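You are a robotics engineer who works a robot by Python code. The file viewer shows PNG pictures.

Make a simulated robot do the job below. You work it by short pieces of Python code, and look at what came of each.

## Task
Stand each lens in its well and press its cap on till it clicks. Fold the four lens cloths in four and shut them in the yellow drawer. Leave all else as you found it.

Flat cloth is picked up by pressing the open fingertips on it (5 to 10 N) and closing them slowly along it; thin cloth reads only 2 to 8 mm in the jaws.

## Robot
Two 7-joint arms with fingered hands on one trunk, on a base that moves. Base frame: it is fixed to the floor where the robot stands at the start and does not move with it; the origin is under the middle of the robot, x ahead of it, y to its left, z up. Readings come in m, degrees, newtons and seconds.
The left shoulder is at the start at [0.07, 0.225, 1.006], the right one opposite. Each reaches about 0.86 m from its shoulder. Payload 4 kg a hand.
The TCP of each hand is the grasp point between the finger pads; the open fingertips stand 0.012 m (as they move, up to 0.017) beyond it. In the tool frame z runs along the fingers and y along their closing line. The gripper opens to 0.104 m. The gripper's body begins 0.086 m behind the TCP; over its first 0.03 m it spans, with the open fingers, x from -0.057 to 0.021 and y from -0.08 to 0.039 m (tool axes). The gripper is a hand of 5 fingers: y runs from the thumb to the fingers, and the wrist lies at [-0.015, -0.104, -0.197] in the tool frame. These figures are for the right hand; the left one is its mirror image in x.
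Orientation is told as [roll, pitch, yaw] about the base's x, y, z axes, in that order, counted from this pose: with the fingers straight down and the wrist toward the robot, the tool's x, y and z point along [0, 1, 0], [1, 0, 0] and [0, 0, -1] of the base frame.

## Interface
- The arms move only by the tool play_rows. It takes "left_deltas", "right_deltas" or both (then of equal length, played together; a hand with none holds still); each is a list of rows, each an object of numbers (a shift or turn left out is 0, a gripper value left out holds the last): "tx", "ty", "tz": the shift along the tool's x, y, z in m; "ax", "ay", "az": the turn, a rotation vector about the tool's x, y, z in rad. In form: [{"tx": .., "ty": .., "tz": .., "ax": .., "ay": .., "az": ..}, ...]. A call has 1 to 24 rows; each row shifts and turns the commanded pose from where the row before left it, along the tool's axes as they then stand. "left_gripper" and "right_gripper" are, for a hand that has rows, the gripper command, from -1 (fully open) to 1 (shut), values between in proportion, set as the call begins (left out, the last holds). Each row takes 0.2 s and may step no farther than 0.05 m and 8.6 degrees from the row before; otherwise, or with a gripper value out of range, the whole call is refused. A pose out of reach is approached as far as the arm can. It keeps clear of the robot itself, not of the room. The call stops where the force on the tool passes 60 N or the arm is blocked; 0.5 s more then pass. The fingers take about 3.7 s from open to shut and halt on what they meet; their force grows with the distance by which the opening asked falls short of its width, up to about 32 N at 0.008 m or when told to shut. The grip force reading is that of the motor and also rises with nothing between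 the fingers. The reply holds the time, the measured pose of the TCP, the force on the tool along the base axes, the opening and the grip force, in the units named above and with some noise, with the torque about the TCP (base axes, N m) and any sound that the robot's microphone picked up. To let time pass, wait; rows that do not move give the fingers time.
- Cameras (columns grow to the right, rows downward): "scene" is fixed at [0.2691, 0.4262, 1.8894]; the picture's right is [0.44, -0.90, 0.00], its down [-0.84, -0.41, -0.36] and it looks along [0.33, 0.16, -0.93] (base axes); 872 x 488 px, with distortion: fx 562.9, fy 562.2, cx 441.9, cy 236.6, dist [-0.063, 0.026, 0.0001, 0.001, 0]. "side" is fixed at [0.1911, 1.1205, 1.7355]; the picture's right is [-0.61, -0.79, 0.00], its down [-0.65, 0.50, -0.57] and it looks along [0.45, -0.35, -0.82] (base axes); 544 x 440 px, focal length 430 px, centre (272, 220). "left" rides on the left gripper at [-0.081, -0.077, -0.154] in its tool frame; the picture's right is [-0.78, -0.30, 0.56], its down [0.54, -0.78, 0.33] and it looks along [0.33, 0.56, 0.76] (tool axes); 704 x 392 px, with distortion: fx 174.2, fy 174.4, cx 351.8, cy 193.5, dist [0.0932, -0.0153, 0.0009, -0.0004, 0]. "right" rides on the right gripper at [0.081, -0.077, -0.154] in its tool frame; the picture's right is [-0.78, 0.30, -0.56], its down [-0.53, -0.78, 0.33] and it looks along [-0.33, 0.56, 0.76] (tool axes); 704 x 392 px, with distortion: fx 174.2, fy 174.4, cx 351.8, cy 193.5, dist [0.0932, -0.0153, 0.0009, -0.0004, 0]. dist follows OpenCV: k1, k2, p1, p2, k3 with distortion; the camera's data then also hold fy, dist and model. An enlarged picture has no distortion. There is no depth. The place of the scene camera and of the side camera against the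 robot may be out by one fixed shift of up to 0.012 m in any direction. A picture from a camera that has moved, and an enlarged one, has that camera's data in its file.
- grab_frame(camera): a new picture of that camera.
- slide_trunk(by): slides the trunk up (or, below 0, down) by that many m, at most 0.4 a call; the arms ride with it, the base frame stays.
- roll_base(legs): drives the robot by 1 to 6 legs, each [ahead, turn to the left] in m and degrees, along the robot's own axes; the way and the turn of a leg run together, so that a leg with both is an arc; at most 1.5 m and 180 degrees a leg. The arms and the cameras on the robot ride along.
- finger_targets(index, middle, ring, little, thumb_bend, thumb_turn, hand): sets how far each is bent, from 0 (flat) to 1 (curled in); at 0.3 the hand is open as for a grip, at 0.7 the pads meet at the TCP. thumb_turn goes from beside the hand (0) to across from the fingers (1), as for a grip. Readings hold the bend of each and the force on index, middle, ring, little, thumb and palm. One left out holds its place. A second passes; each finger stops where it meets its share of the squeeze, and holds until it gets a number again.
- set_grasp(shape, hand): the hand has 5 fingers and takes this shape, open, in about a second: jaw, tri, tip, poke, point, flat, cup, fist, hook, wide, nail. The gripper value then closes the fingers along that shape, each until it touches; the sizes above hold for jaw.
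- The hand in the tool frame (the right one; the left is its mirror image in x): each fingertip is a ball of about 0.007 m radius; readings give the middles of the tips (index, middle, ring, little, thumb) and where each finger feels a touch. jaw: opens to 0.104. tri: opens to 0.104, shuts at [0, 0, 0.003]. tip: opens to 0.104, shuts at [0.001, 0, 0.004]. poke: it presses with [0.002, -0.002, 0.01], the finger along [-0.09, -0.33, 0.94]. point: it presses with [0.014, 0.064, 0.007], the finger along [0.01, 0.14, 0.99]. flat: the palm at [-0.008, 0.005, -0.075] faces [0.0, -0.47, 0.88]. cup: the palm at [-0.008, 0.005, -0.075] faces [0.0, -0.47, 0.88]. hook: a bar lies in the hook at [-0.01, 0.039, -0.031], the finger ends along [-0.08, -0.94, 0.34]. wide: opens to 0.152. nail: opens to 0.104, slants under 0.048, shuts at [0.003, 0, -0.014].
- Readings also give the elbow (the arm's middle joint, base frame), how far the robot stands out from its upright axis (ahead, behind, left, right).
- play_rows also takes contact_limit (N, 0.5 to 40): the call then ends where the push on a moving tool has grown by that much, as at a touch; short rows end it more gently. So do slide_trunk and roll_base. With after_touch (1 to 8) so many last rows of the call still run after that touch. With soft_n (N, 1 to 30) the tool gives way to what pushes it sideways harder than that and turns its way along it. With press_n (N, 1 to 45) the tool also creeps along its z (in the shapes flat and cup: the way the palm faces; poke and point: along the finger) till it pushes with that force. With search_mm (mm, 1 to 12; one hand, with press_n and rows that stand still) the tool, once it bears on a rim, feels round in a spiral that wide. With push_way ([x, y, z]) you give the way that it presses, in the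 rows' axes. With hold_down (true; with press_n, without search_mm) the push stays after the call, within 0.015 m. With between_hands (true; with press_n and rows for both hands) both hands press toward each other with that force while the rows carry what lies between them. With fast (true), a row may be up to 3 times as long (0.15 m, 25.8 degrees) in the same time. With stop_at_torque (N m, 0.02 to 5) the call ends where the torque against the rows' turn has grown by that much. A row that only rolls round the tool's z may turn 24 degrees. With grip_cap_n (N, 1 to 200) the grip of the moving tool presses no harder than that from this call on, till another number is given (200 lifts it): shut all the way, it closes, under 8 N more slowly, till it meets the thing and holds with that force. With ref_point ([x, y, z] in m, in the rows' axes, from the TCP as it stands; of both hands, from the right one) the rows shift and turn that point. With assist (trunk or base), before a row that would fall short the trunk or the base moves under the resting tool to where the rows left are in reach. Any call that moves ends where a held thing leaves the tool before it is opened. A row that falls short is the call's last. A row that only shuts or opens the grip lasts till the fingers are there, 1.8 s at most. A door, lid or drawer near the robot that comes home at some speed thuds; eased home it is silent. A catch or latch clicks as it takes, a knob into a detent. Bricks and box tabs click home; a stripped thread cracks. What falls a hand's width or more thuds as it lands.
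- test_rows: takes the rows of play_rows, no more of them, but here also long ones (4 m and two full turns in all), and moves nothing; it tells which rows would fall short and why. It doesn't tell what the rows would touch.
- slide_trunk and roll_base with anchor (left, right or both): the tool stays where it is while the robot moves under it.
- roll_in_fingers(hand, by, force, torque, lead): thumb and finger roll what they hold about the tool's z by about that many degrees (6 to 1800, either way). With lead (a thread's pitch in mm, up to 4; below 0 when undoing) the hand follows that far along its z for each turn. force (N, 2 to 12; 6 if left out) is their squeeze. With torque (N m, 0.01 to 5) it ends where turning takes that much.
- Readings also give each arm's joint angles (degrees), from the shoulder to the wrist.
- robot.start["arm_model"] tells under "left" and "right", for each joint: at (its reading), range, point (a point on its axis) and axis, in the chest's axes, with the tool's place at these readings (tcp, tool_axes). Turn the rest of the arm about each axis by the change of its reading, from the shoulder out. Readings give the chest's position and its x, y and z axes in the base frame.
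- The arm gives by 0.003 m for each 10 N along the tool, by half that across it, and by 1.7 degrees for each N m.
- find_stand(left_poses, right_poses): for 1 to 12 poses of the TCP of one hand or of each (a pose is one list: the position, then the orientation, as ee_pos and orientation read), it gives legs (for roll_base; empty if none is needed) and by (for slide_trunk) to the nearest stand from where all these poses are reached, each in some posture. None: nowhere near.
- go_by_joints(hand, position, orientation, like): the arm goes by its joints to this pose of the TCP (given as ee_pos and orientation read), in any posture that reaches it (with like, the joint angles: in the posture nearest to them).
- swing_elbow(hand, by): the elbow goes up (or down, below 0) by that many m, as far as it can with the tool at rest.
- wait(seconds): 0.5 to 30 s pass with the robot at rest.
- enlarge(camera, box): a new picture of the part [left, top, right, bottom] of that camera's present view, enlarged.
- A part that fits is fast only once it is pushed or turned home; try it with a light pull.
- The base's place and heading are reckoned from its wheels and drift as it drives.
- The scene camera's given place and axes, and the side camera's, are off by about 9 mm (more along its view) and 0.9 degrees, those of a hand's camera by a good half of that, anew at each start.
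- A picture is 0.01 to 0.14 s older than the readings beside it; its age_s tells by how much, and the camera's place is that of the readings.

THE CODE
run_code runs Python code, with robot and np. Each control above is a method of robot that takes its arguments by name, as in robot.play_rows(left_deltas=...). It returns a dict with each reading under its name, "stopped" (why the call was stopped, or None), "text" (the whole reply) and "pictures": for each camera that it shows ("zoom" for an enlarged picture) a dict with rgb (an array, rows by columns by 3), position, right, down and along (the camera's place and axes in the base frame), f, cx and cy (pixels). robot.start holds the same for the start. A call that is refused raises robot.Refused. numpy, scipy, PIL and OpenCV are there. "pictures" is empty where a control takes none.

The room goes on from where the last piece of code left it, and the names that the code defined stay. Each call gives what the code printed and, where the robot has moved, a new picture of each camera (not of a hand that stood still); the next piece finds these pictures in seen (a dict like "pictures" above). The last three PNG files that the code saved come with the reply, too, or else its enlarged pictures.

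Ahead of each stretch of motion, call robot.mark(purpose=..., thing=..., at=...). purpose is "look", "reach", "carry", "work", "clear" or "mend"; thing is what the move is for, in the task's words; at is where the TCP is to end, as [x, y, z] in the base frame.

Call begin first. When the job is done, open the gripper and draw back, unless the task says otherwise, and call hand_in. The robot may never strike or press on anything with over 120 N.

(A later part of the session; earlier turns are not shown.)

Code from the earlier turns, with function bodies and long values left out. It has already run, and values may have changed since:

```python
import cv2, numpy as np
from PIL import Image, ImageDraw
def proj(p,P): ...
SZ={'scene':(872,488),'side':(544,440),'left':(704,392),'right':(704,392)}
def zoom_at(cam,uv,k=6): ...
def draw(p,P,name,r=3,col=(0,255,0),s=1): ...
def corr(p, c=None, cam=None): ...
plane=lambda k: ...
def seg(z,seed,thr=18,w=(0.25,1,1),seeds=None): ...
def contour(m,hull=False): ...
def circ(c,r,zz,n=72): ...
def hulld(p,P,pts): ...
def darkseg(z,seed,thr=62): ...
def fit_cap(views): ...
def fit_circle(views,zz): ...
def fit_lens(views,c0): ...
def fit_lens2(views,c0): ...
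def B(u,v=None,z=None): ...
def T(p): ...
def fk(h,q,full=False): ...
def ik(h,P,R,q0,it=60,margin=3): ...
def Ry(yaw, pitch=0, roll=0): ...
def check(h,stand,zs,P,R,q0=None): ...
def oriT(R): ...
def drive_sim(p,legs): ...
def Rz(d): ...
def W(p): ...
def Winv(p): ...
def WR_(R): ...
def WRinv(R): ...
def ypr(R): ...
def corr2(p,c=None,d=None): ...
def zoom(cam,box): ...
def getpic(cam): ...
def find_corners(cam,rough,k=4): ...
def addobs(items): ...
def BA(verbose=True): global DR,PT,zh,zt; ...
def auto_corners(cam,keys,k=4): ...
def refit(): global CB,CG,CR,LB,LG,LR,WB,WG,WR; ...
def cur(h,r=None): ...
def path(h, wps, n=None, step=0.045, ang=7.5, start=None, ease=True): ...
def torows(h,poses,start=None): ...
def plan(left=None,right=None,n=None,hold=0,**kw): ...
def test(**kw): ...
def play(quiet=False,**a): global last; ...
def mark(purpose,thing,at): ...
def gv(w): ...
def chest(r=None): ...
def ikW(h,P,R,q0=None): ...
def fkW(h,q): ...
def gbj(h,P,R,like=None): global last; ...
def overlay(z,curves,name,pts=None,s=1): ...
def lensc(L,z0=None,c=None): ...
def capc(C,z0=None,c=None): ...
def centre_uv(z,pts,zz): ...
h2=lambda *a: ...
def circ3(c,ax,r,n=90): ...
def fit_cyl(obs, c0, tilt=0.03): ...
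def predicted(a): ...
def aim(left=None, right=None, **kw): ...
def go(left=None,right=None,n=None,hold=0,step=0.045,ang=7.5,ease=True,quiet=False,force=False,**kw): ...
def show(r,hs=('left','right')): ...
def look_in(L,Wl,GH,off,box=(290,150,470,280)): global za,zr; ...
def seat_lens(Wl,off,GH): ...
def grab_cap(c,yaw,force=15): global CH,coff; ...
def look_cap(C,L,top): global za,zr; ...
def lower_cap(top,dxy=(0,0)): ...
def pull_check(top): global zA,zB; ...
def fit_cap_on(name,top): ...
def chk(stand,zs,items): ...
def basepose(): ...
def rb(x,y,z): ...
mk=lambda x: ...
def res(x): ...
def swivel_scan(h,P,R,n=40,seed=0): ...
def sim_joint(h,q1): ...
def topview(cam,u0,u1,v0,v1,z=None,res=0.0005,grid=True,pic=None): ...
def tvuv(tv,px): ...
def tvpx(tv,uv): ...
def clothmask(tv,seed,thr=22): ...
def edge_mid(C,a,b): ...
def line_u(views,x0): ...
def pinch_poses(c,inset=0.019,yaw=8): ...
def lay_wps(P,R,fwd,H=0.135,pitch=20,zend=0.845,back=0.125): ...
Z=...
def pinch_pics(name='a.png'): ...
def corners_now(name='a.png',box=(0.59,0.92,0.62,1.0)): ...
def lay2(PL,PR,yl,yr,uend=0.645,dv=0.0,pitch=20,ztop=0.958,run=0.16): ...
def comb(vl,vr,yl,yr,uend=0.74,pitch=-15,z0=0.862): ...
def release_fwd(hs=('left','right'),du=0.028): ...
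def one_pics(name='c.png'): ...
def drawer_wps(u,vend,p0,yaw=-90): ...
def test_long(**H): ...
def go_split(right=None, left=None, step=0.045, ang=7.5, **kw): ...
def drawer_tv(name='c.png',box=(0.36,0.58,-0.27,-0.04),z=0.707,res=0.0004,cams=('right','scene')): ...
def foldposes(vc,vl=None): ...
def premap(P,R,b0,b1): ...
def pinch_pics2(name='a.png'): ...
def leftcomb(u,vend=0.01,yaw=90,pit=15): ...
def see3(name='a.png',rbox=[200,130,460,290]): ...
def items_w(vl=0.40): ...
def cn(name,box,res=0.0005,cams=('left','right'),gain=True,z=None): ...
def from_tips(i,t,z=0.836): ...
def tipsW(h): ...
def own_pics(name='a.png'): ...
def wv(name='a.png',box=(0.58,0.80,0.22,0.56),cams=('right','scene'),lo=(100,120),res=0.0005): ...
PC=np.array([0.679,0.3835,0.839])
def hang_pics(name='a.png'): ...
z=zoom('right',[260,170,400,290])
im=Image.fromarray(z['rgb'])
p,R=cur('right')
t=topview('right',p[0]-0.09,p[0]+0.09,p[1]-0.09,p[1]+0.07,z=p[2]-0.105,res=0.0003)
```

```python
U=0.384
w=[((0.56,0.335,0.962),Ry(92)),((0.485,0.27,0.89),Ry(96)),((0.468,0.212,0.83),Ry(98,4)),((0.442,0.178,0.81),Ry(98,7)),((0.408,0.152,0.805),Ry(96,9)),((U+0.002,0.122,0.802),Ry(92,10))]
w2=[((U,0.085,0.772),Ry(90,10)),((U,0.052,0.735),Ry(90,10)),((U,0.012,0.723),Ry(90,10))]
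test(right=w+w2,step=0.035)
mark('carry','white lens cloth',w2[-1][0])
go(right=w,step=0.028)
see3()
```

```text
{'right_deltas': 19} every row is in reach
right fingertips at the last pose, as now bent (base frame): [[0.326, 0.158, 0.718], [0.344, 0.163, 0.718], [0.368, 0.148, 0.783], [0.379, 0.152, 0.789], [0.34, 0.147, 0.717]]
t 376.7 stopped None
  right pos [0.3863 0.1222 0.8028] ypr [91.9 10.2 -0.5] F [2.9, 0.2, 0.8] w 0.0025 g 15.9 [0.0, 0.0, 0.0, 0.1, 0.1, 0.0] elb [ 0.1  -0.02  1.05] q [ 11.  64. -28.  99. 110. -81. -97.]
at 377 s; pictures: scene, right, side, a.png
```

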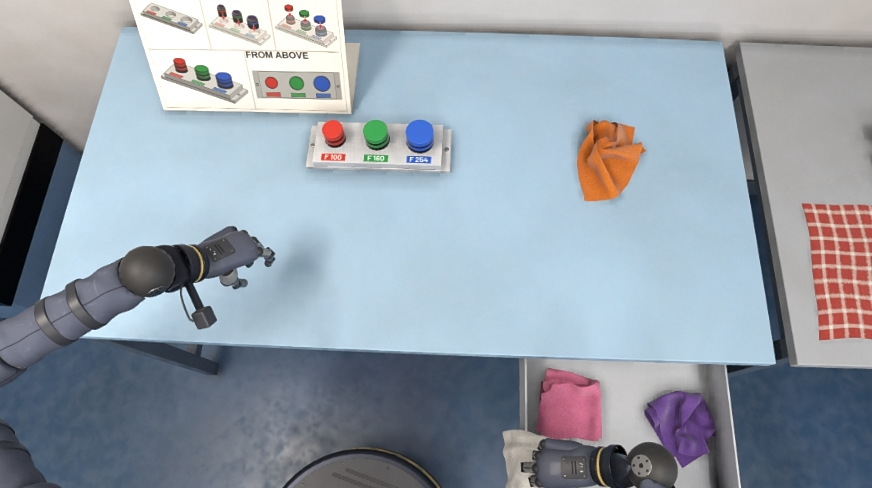

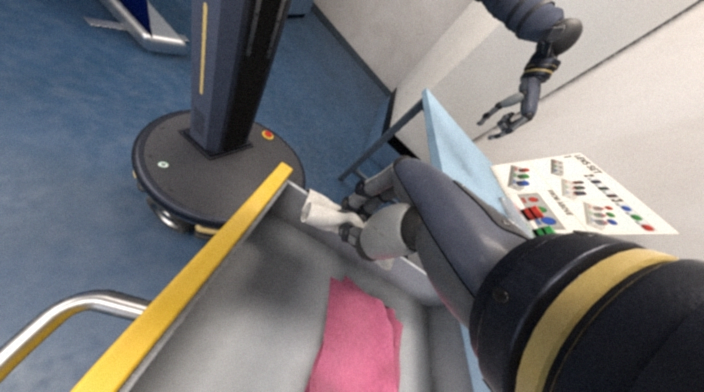

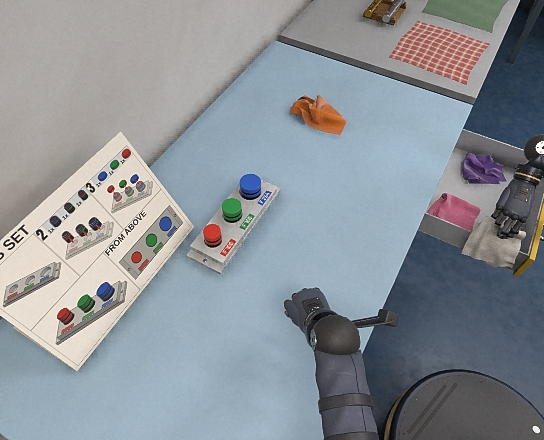

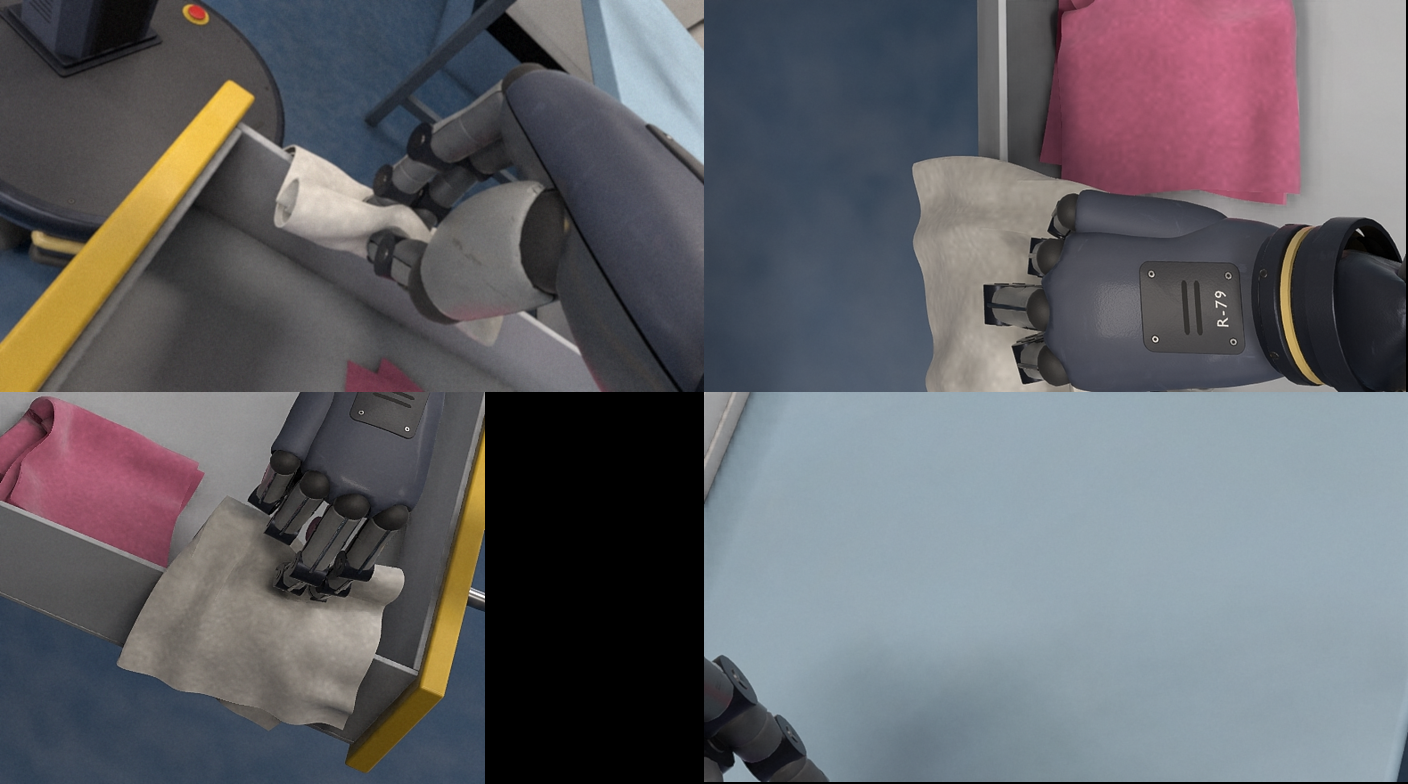

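```python
U=0.381
w2=[((U+0.004,0.085,0.772),Ry(90,10)),((U+0.001,0.052,0.735),Ry(90,10)),((U,0.012,0.723),Ry(90,10))]
go(right=w2,step=0.018)
see3()
```

```text
t 379.6 stopped None
  right pos [0.3805 0.0114 0.7234] ypr [90.1 10.   0. ] F [-0.2, 0.3, 0.6] w 0.0025 g 15.9 [0.0, 0.0, 0.0, 0.1, 0.1, 0.1] elb [ 0.13 -0.    1.02] q [  17.   56.  -30.   66.  106.  -91. -119.]
at 380 s; pictures: scene, right, side, a.png
```

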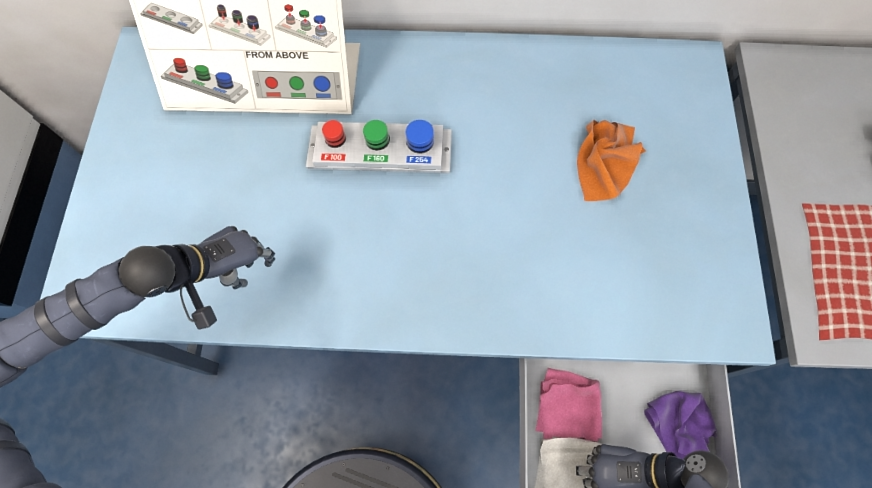

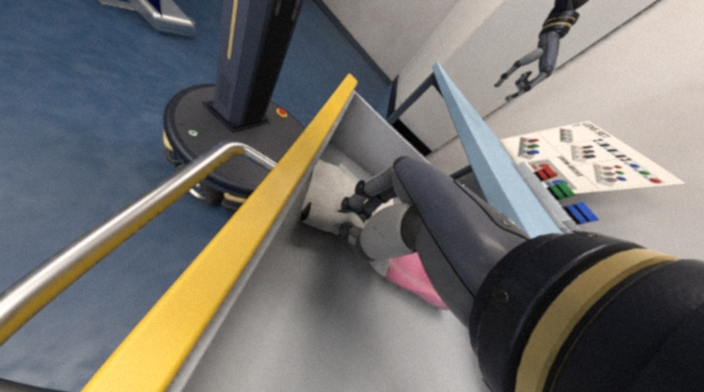

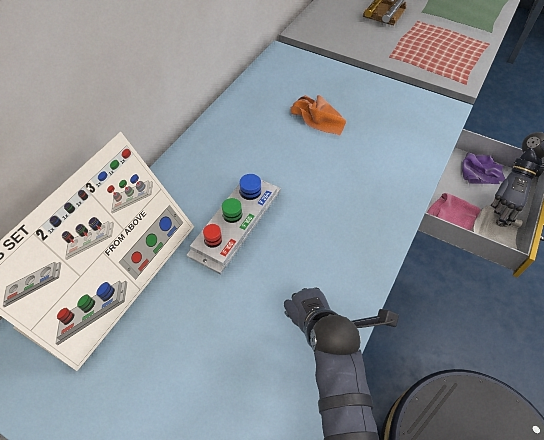

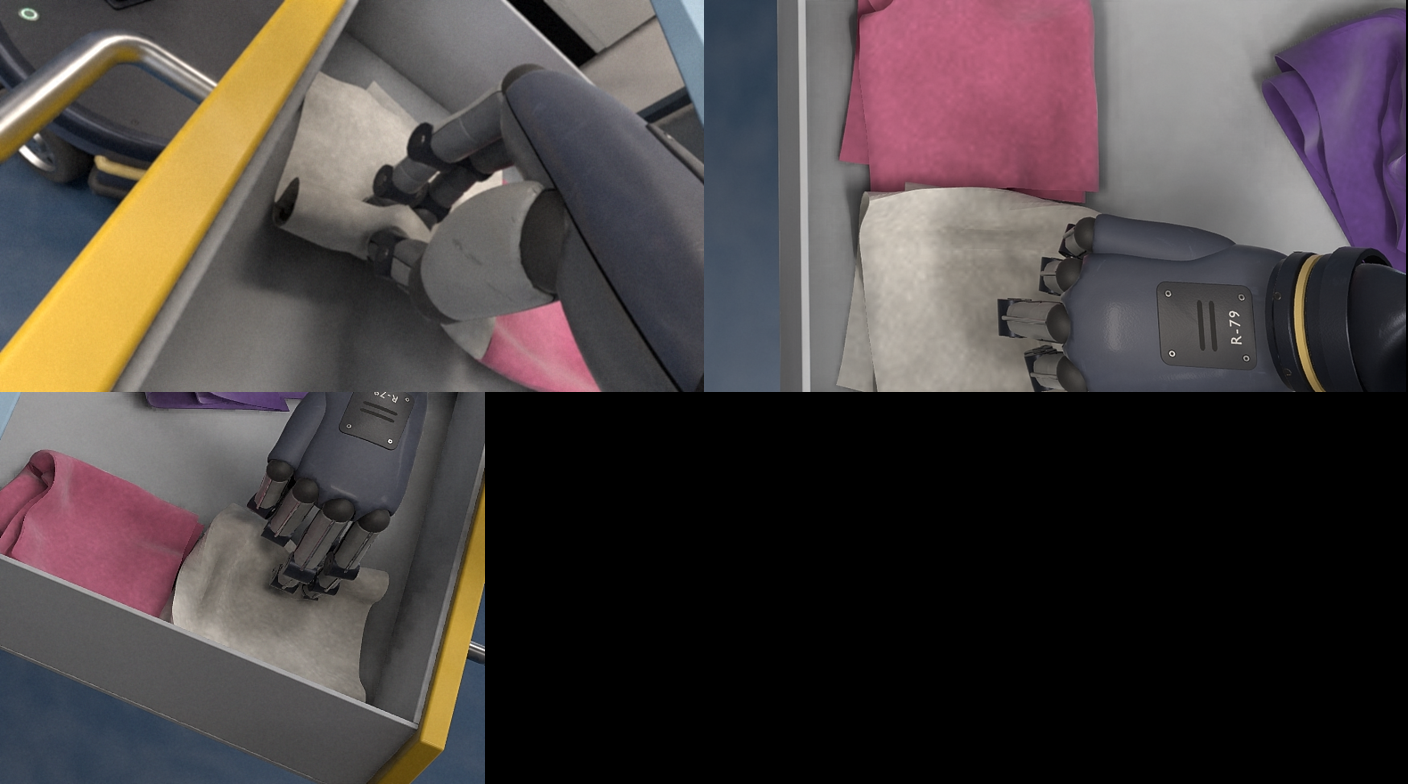

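```python
cn('a.png',(0.30,0.48,-0.03,0.15),res=0.0003,cams=('right','scene'),z=0.703)
Image.fromarray(zoom('right',[290,140,400,250])['rgb']).save('b.png')
```

```text
at 380 s; pictures: a.png, b.png
```

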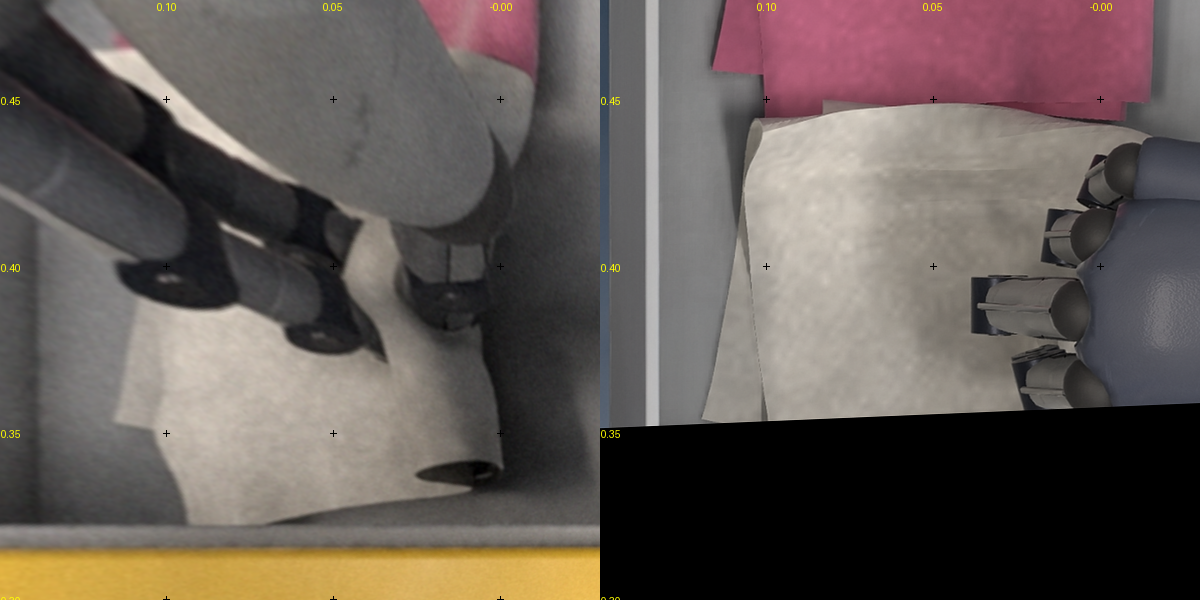

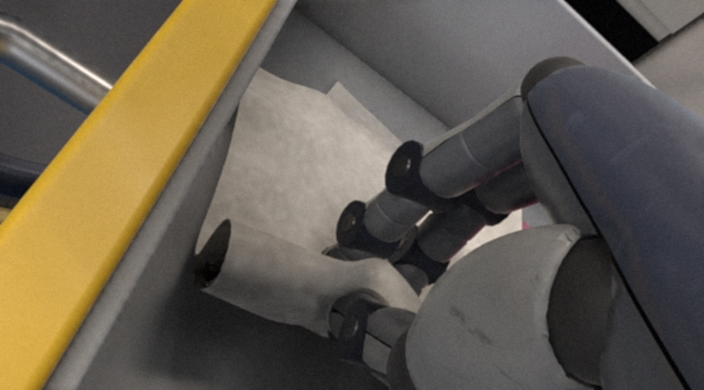

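```python
mark('mend','white lens cloth',(0.39,0.225,0.86))
w=[((0.385,0.035,0.77),Ry(90,6)),((0.39,0.075,0.86),Ry(90,0)),((0.39,0.15,0.91),Ry(90)),((0.39,0.21,0.895),Ry(90)),((0.39,0.232,0.85),Ry(90))]
go(right=w,step=0.03,grip_cap_n=11,hold=1)
hang_pics()
p,R=cur('right')
t=topview('right',p[0]-0.09,p[0]+0.09,p[1]-0.09,p[1]+0.07,z=p[2]-0.105,res=0.0003); t['im'].save('b.png'); print(p)
```

```text
t 382.6 stopped None
  right pos [0.3896 0.2314 0.8498] ypr [89.7 -0.   0.1] F [-0.1, -0.8, -1.1] w 0.0019 g 11.1 [0.0, 0.1, 0.1, 0.0, 0.0, 0.1] elb [ 0.13 -0.01  1.03] q [ 18.  60. -36. 124.  91. -76. -62.]
[0.3896 0.2314 0.8498]
at 383 s; pictures: scene, right, side, a.png, b.png
```

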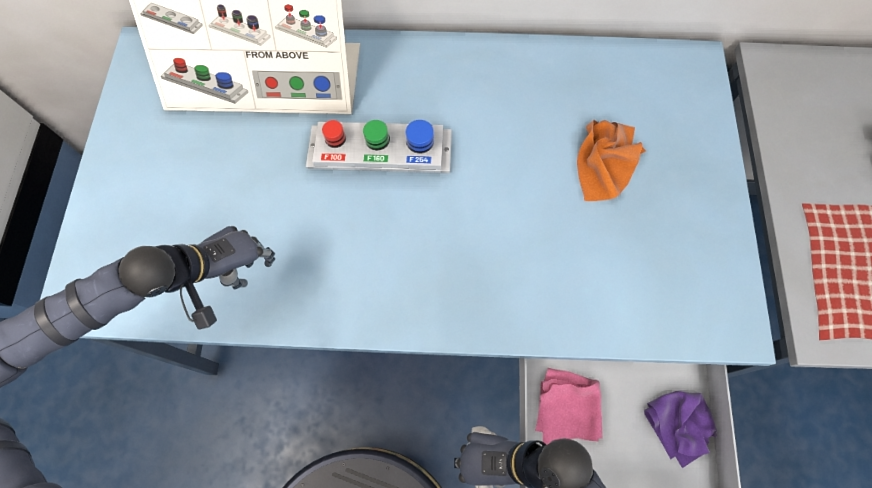

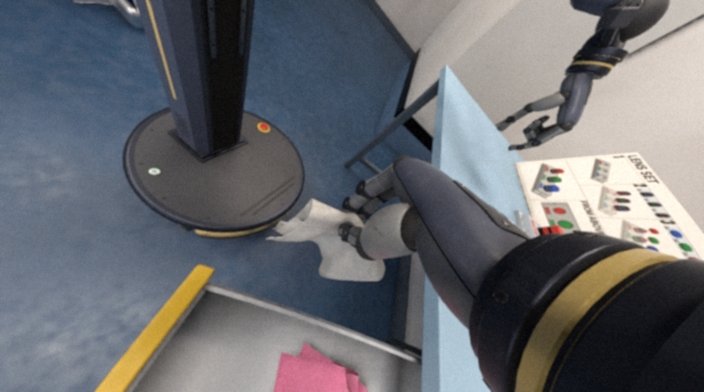

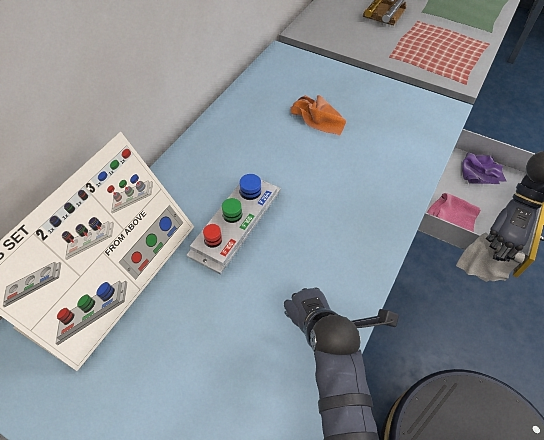

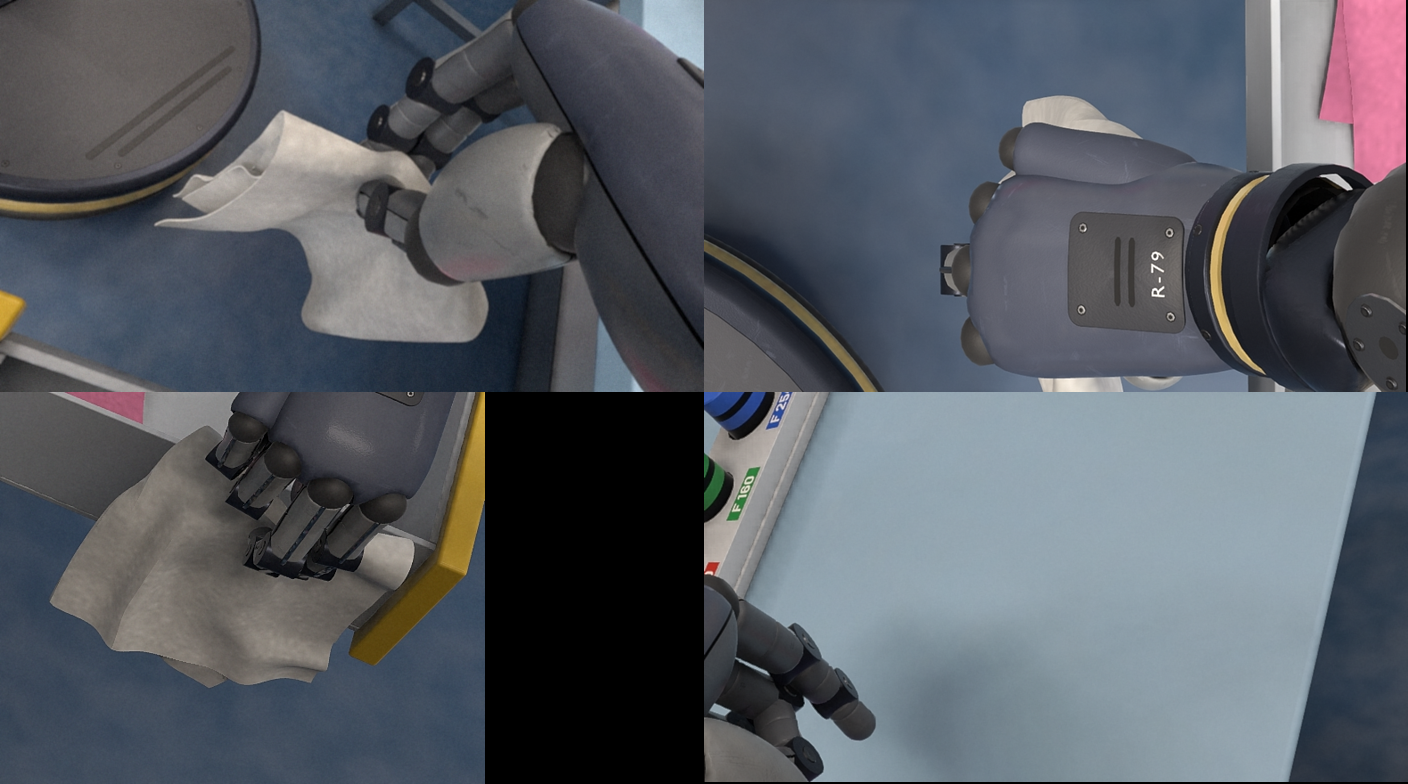

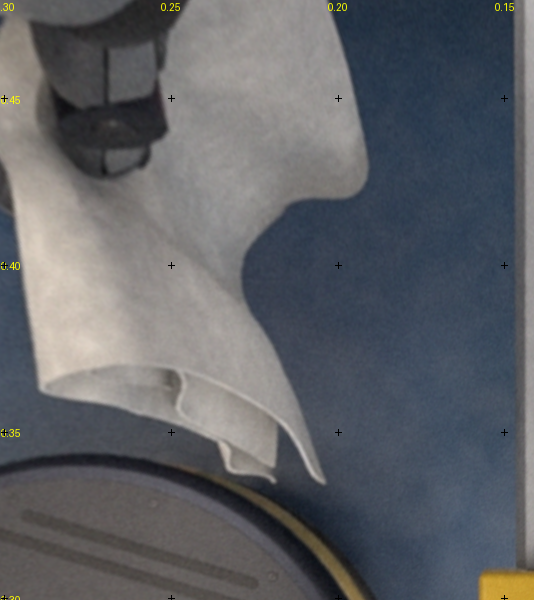

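```python
U=0.386
w=leftcomb(U,vend=0.012,pit=10)[1:]
w=[((U+0.002,0.205,0.822),Ry(90,4))]+w
mark('carry','white lens cloth',w[-1][0])
go(right=w,step=0.02)
see3(); cn('b.png',(0.30,0.48,-0.03,0.15),res=0.0003,cams=('right','scene'),z=0.703)
```

```text
t 386.8 stopped None
  right pos [0.3855 0.012  0.7231] ypr [90.1  9.9  0. ] F [-0.1, 0.4, 0.5] w 0.0019 g 10.9 [0.0, 0.0, 0.0, 0.0, 0.0, 0.0] elb [ 0.14 -0.01  1.01] q [  18.   56.  -31.   66.  106.  -91. -119.]
at 387 s; pictures: scene, right, side, a.png, b.png
```

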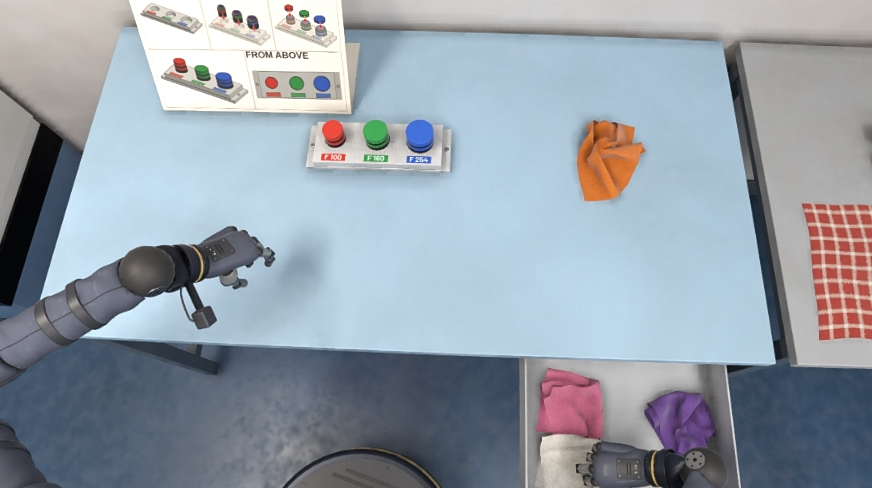

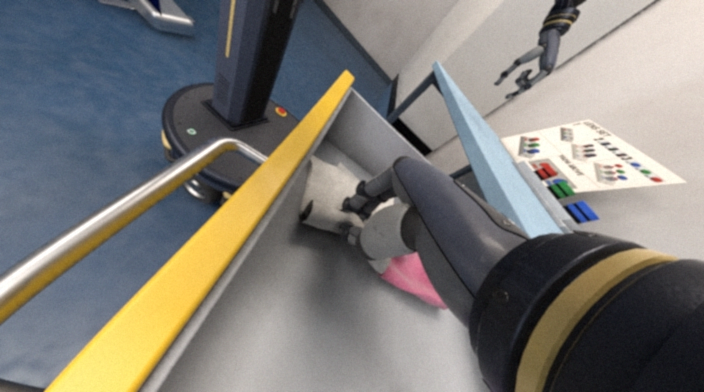

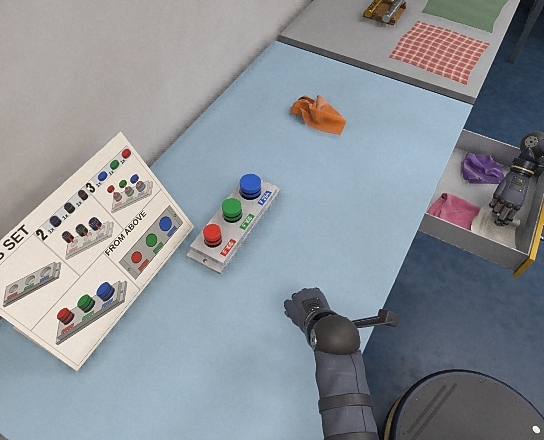

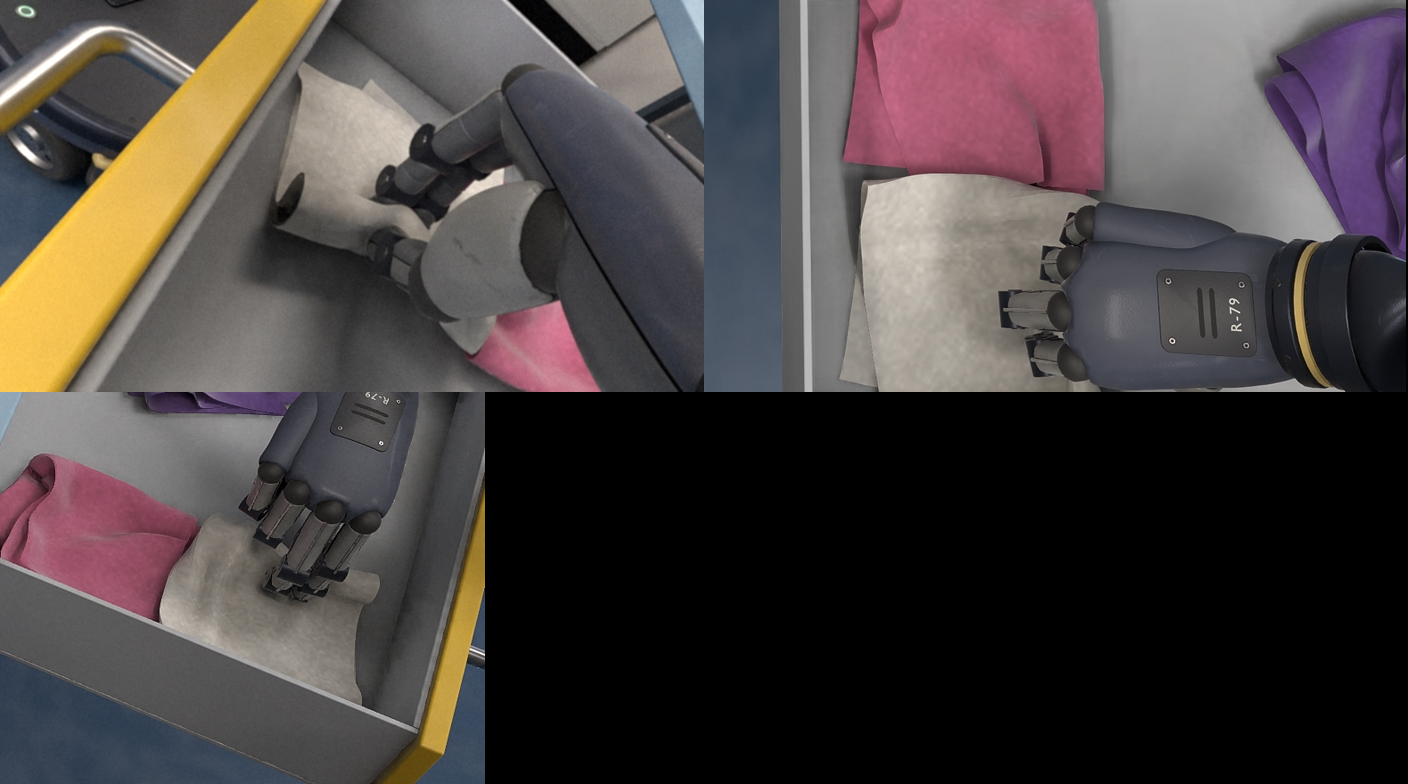

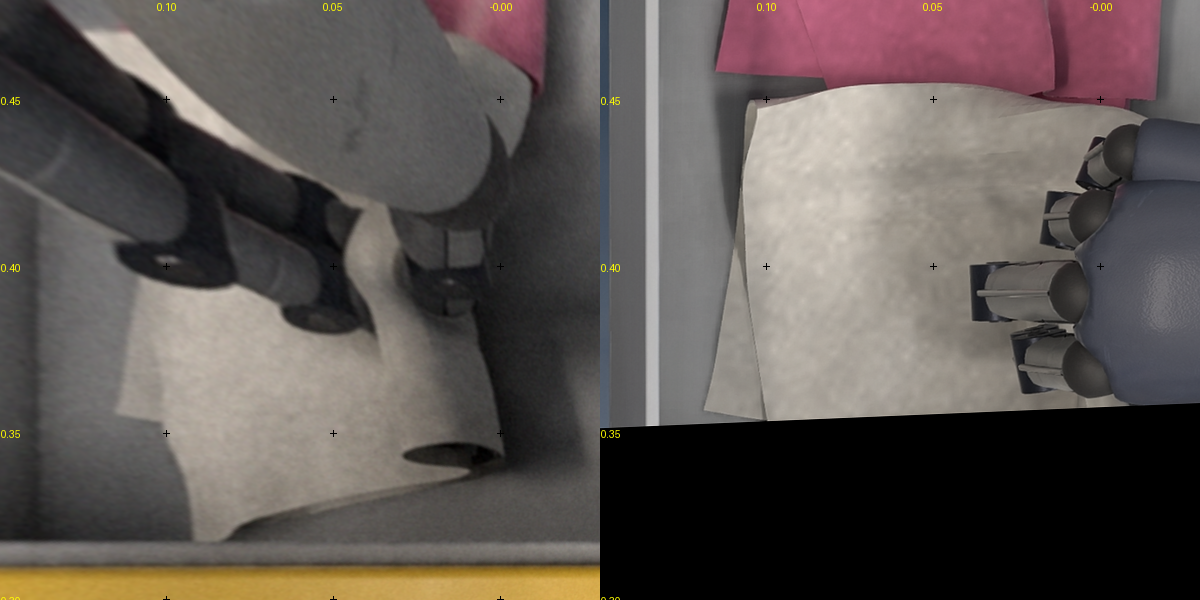

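```python
p,R=cur('right')
rel=[(p+[0,-0.028,0.001],Ry(90,6)),(p+[0.004,-0.04,0.025],Ry(90,2)),(p+[0.035,-0.02,0.065],Ry(90,0))]
mark('clear','white lens cloth',rel[-1][0])
play(right_deltas=Z,right_gripper=gv(0.024),quiet=True)
go(right=rel,step=0.014)
cn('a.png',(0.30,0.60,-0.06,0.15),res=0.0004,cams=('right','scene'),z=0.705)
Image.fromarray(zoom('side',[420,175,530,265])['rgb']).save('b.png')
```

```text
t 390.2 stopped None
  right pos [ 0.4194 -0.0085  0.7881] ypr [90.1  0.3  0.2] F [-0.1, -1.8, -0.2] w 0.0254 g 0.0 [0.0, 0.0, 0.1, 0.0, 0.0, 0.0] elb [ 0.14 -0.02  1.05] q [  25.   61.  -33.   76.  101.  -91. -107.]
at 390 s; pictures: scene, right, side, a.png, b.png
```

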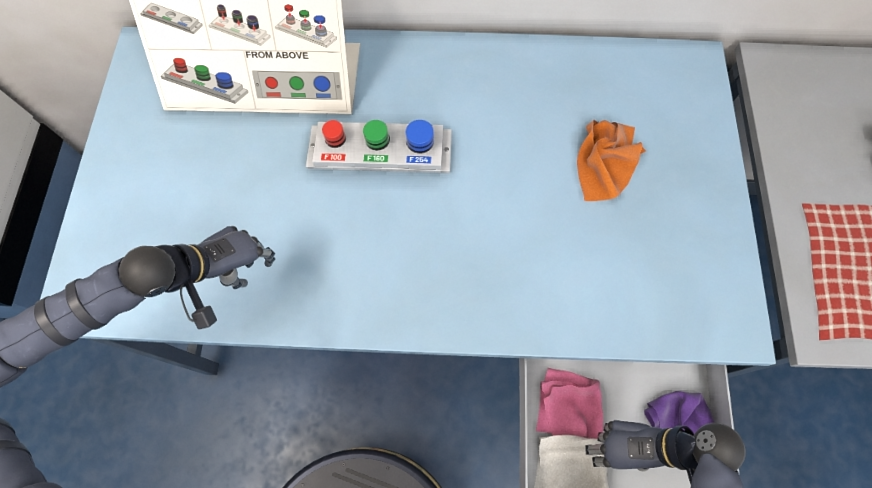

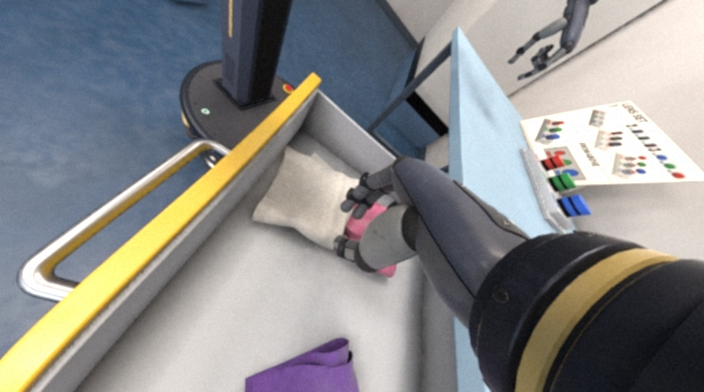

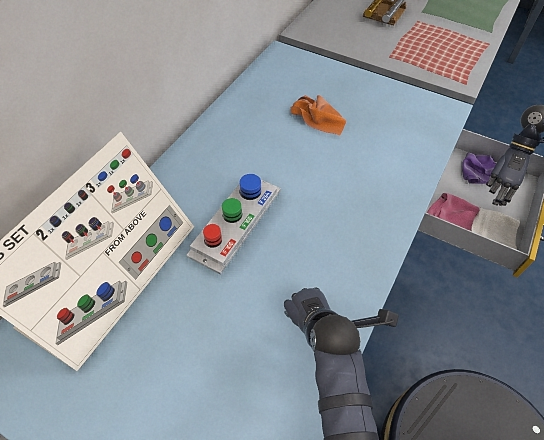

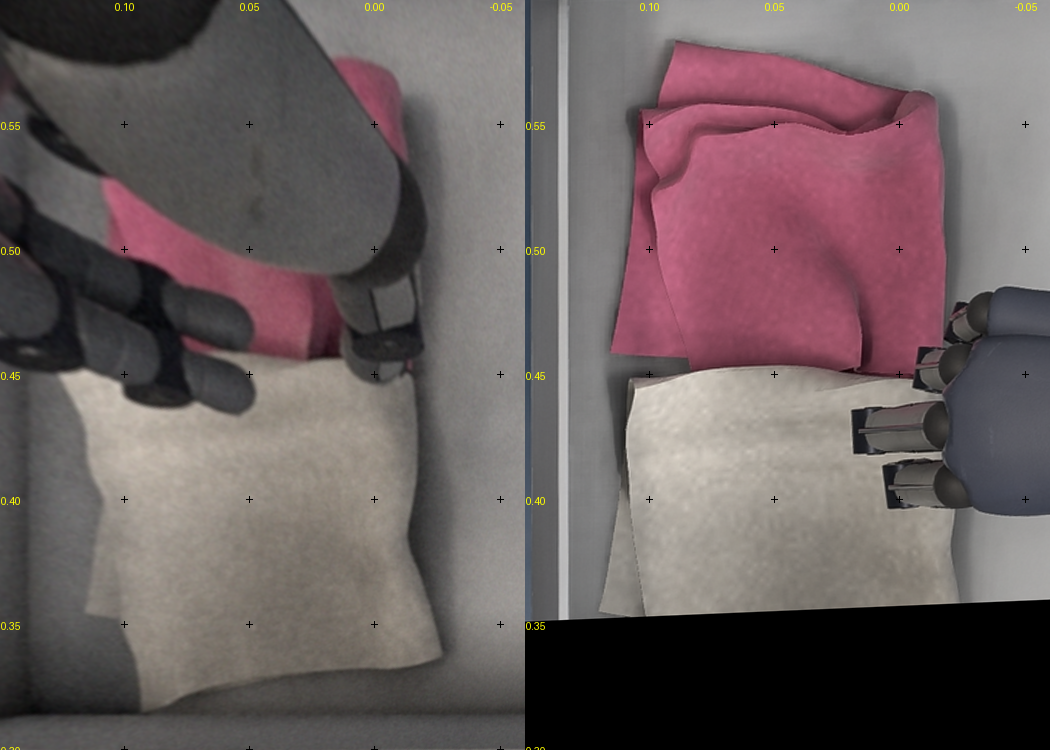

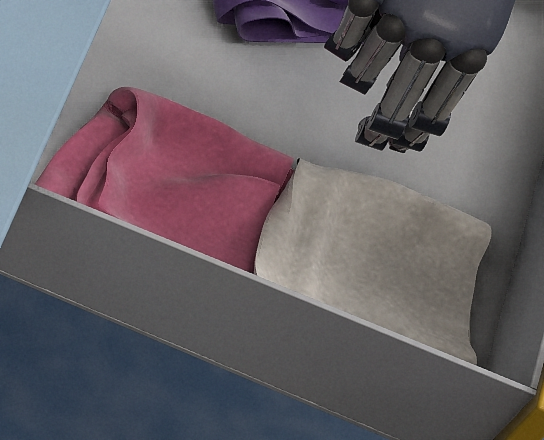

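```python
P=np.array([0.476,0.033,0.720])
mark('mend','pink lens cloth',P)
go(right=[(P+[-0.008,-0.004,0.03],Ry(90,0.3)),(P,None)],right_gripper=gv(0.046),step=0.018,quiet=True)
play(right_deltas=Z*5,press_n=4.5)
play(right_deltas=[{'ty':0.003}]*3,right_gripper=gv(0.064),press_n=4.5)
cn('b.png',(0.30,0.60,-0.06,0.15),res=0.0004,cams=('right','scene'),z=0.705)
play(right_deltas=[{'tx':-0.004}]+[{'tx':-0.007}]*4+[{'tx':-0.003}],press_n=4.5)
cn('a.png',(0.30,0.60,-0.06,0.15),res=0.0004,cams=('right','scene'),z=0.705)
```

```text
t 393.2 stopped None
  right pos [0.4756 0.0321 0.717 ] ypr [90.1  0.1 -0.1] F [2.2, -0.3, 0.8] w 0.0459 g 0.1 [0.0, 0.1, 0.0, 0.0, 0.1, 0.1] elb [0.2  0.01 1.  ] q [  31.   46.  -38.   63.   92.  -87. -109.]
t 394.4 stopped None
  right pos [0.4756 0.0415 0.714 ] ypr [90.1  0.2 -0.2] F [1.2, 0.3, 1.9] w 0.0614 g 0.0 [0.0, 0.1, 0.0, 0.0, 0.1, 0.0] elb [0.2  0.02 1.  ] q [  30.   46.  -38.   65.   92.  -86. -108.]
t 396.1 stopped None
  right pos [0.5108 0.0425 0.7139] ypr [90.2  0.5 -0.2] F [0.1, -0.5, 4.4] w 0.0635 g 0.1 [0.0, 0.0, 0.1, 0.0, 0.1, 0.1] elb [0.24 0.03 0.99] q [  37.   41.  -39.   55.   90.  -88. -110.]
at 396 s; pictures: scene, right, side, b.png, a.png
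```

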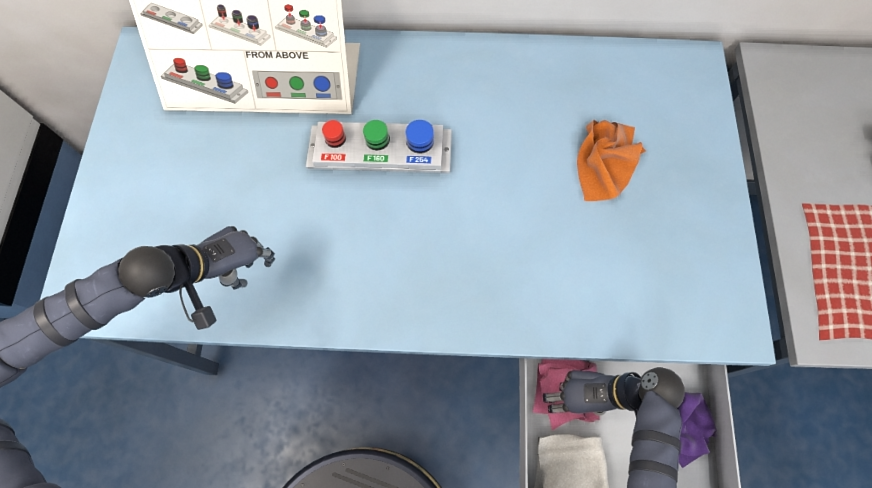

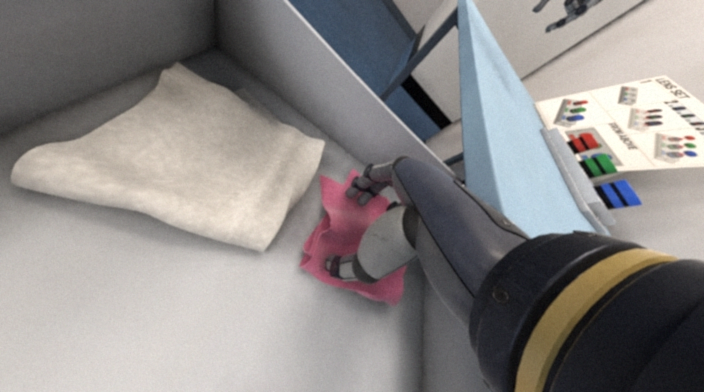

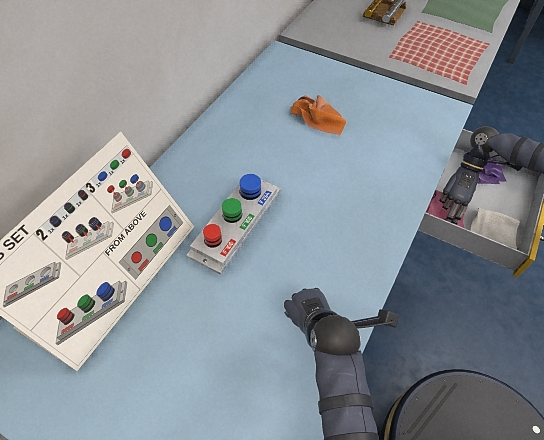

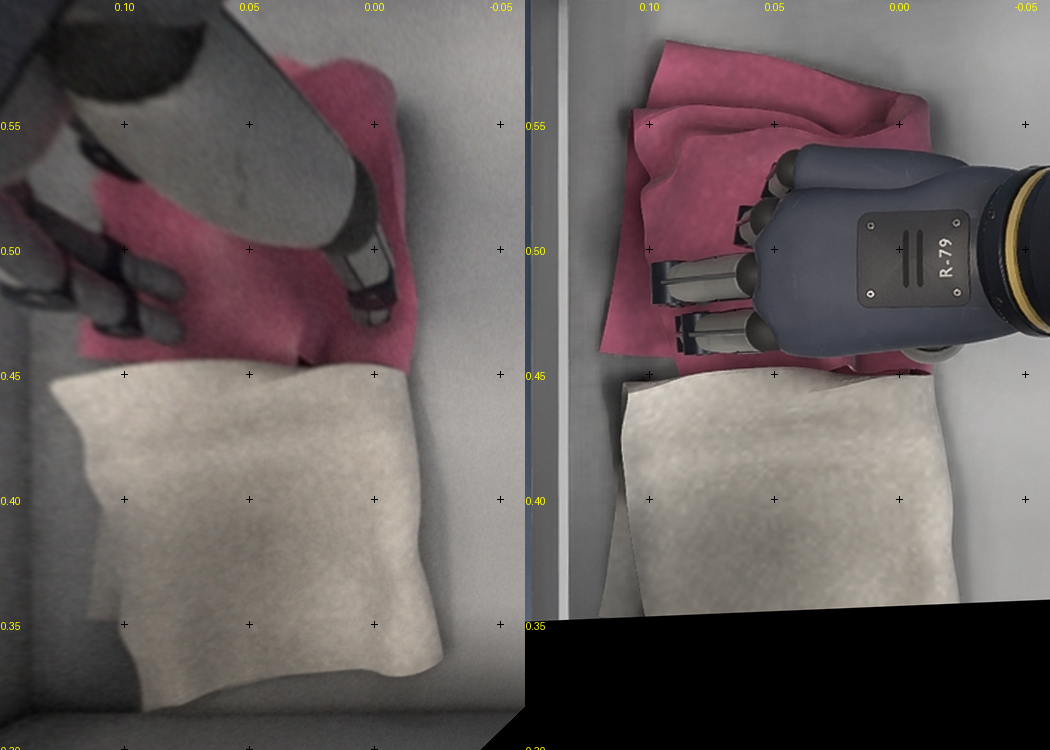

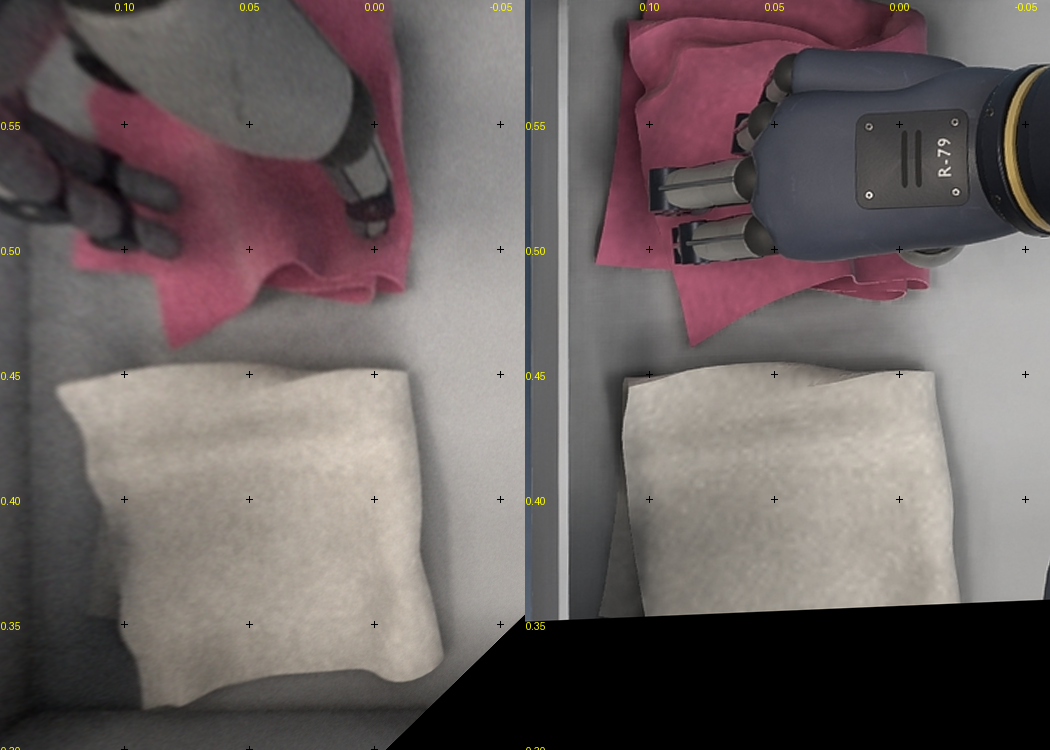

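```python
p,R=cur('right')
Rp=Ry(90,-5,0); tipoff=np.array([0.014,0.064,0.007])
P=np.array([0.4705,0.078,0.730])-Rp@tipoff; print(P)
mark('mend','pink lens cloth',P)
go(right=[(p+[0,0,0.02],None),(P+[0.005,0.005,0.022],Rp)],step=0.02,quiet=True)
last=robot.set_grasp(shape='point',hand='right')
show(last,['right']); print(last['right_fingertips']); print(tipsW('right').round(3))
cn('a.png',(0.30,0.60,-0.06,0.15),res=0.0004,cams=('right','scene'),z=0.702)
```

```text
[0.4845 0.0149 0.7426]
t 399.4 stopped None
  right pos [0.4896 0.0194 0.7649] ypr [89.8 -5.5 -0.1] F [2.0, 1.3, 0.8] w 0.0 g 0.1 [0.1, 0.0, 0.1, 0.0, 0.0, 0.0] elb [0.2  0.   1.02] q [  34.   50.  -37.   71.   89.  -89. -101.]
[[0.0145, 0.0678, -0.0022], [-0.0102, -0.0071, -0.0547], [-0.0254, -0.0097, -0.0585], [-0.037, -0.0114, -0.0598], [0.0193, 0.0341, -0.0278]]
[[0.475 0.087 0.761]
 [0.5   0.018 0.82 ]
 [0.515 0.015 0.824]
 [0.526 0.014 0.826]
 [0.47  0.056 0.789]]
at 399 s; pictures: scene, right, side, a.png
```

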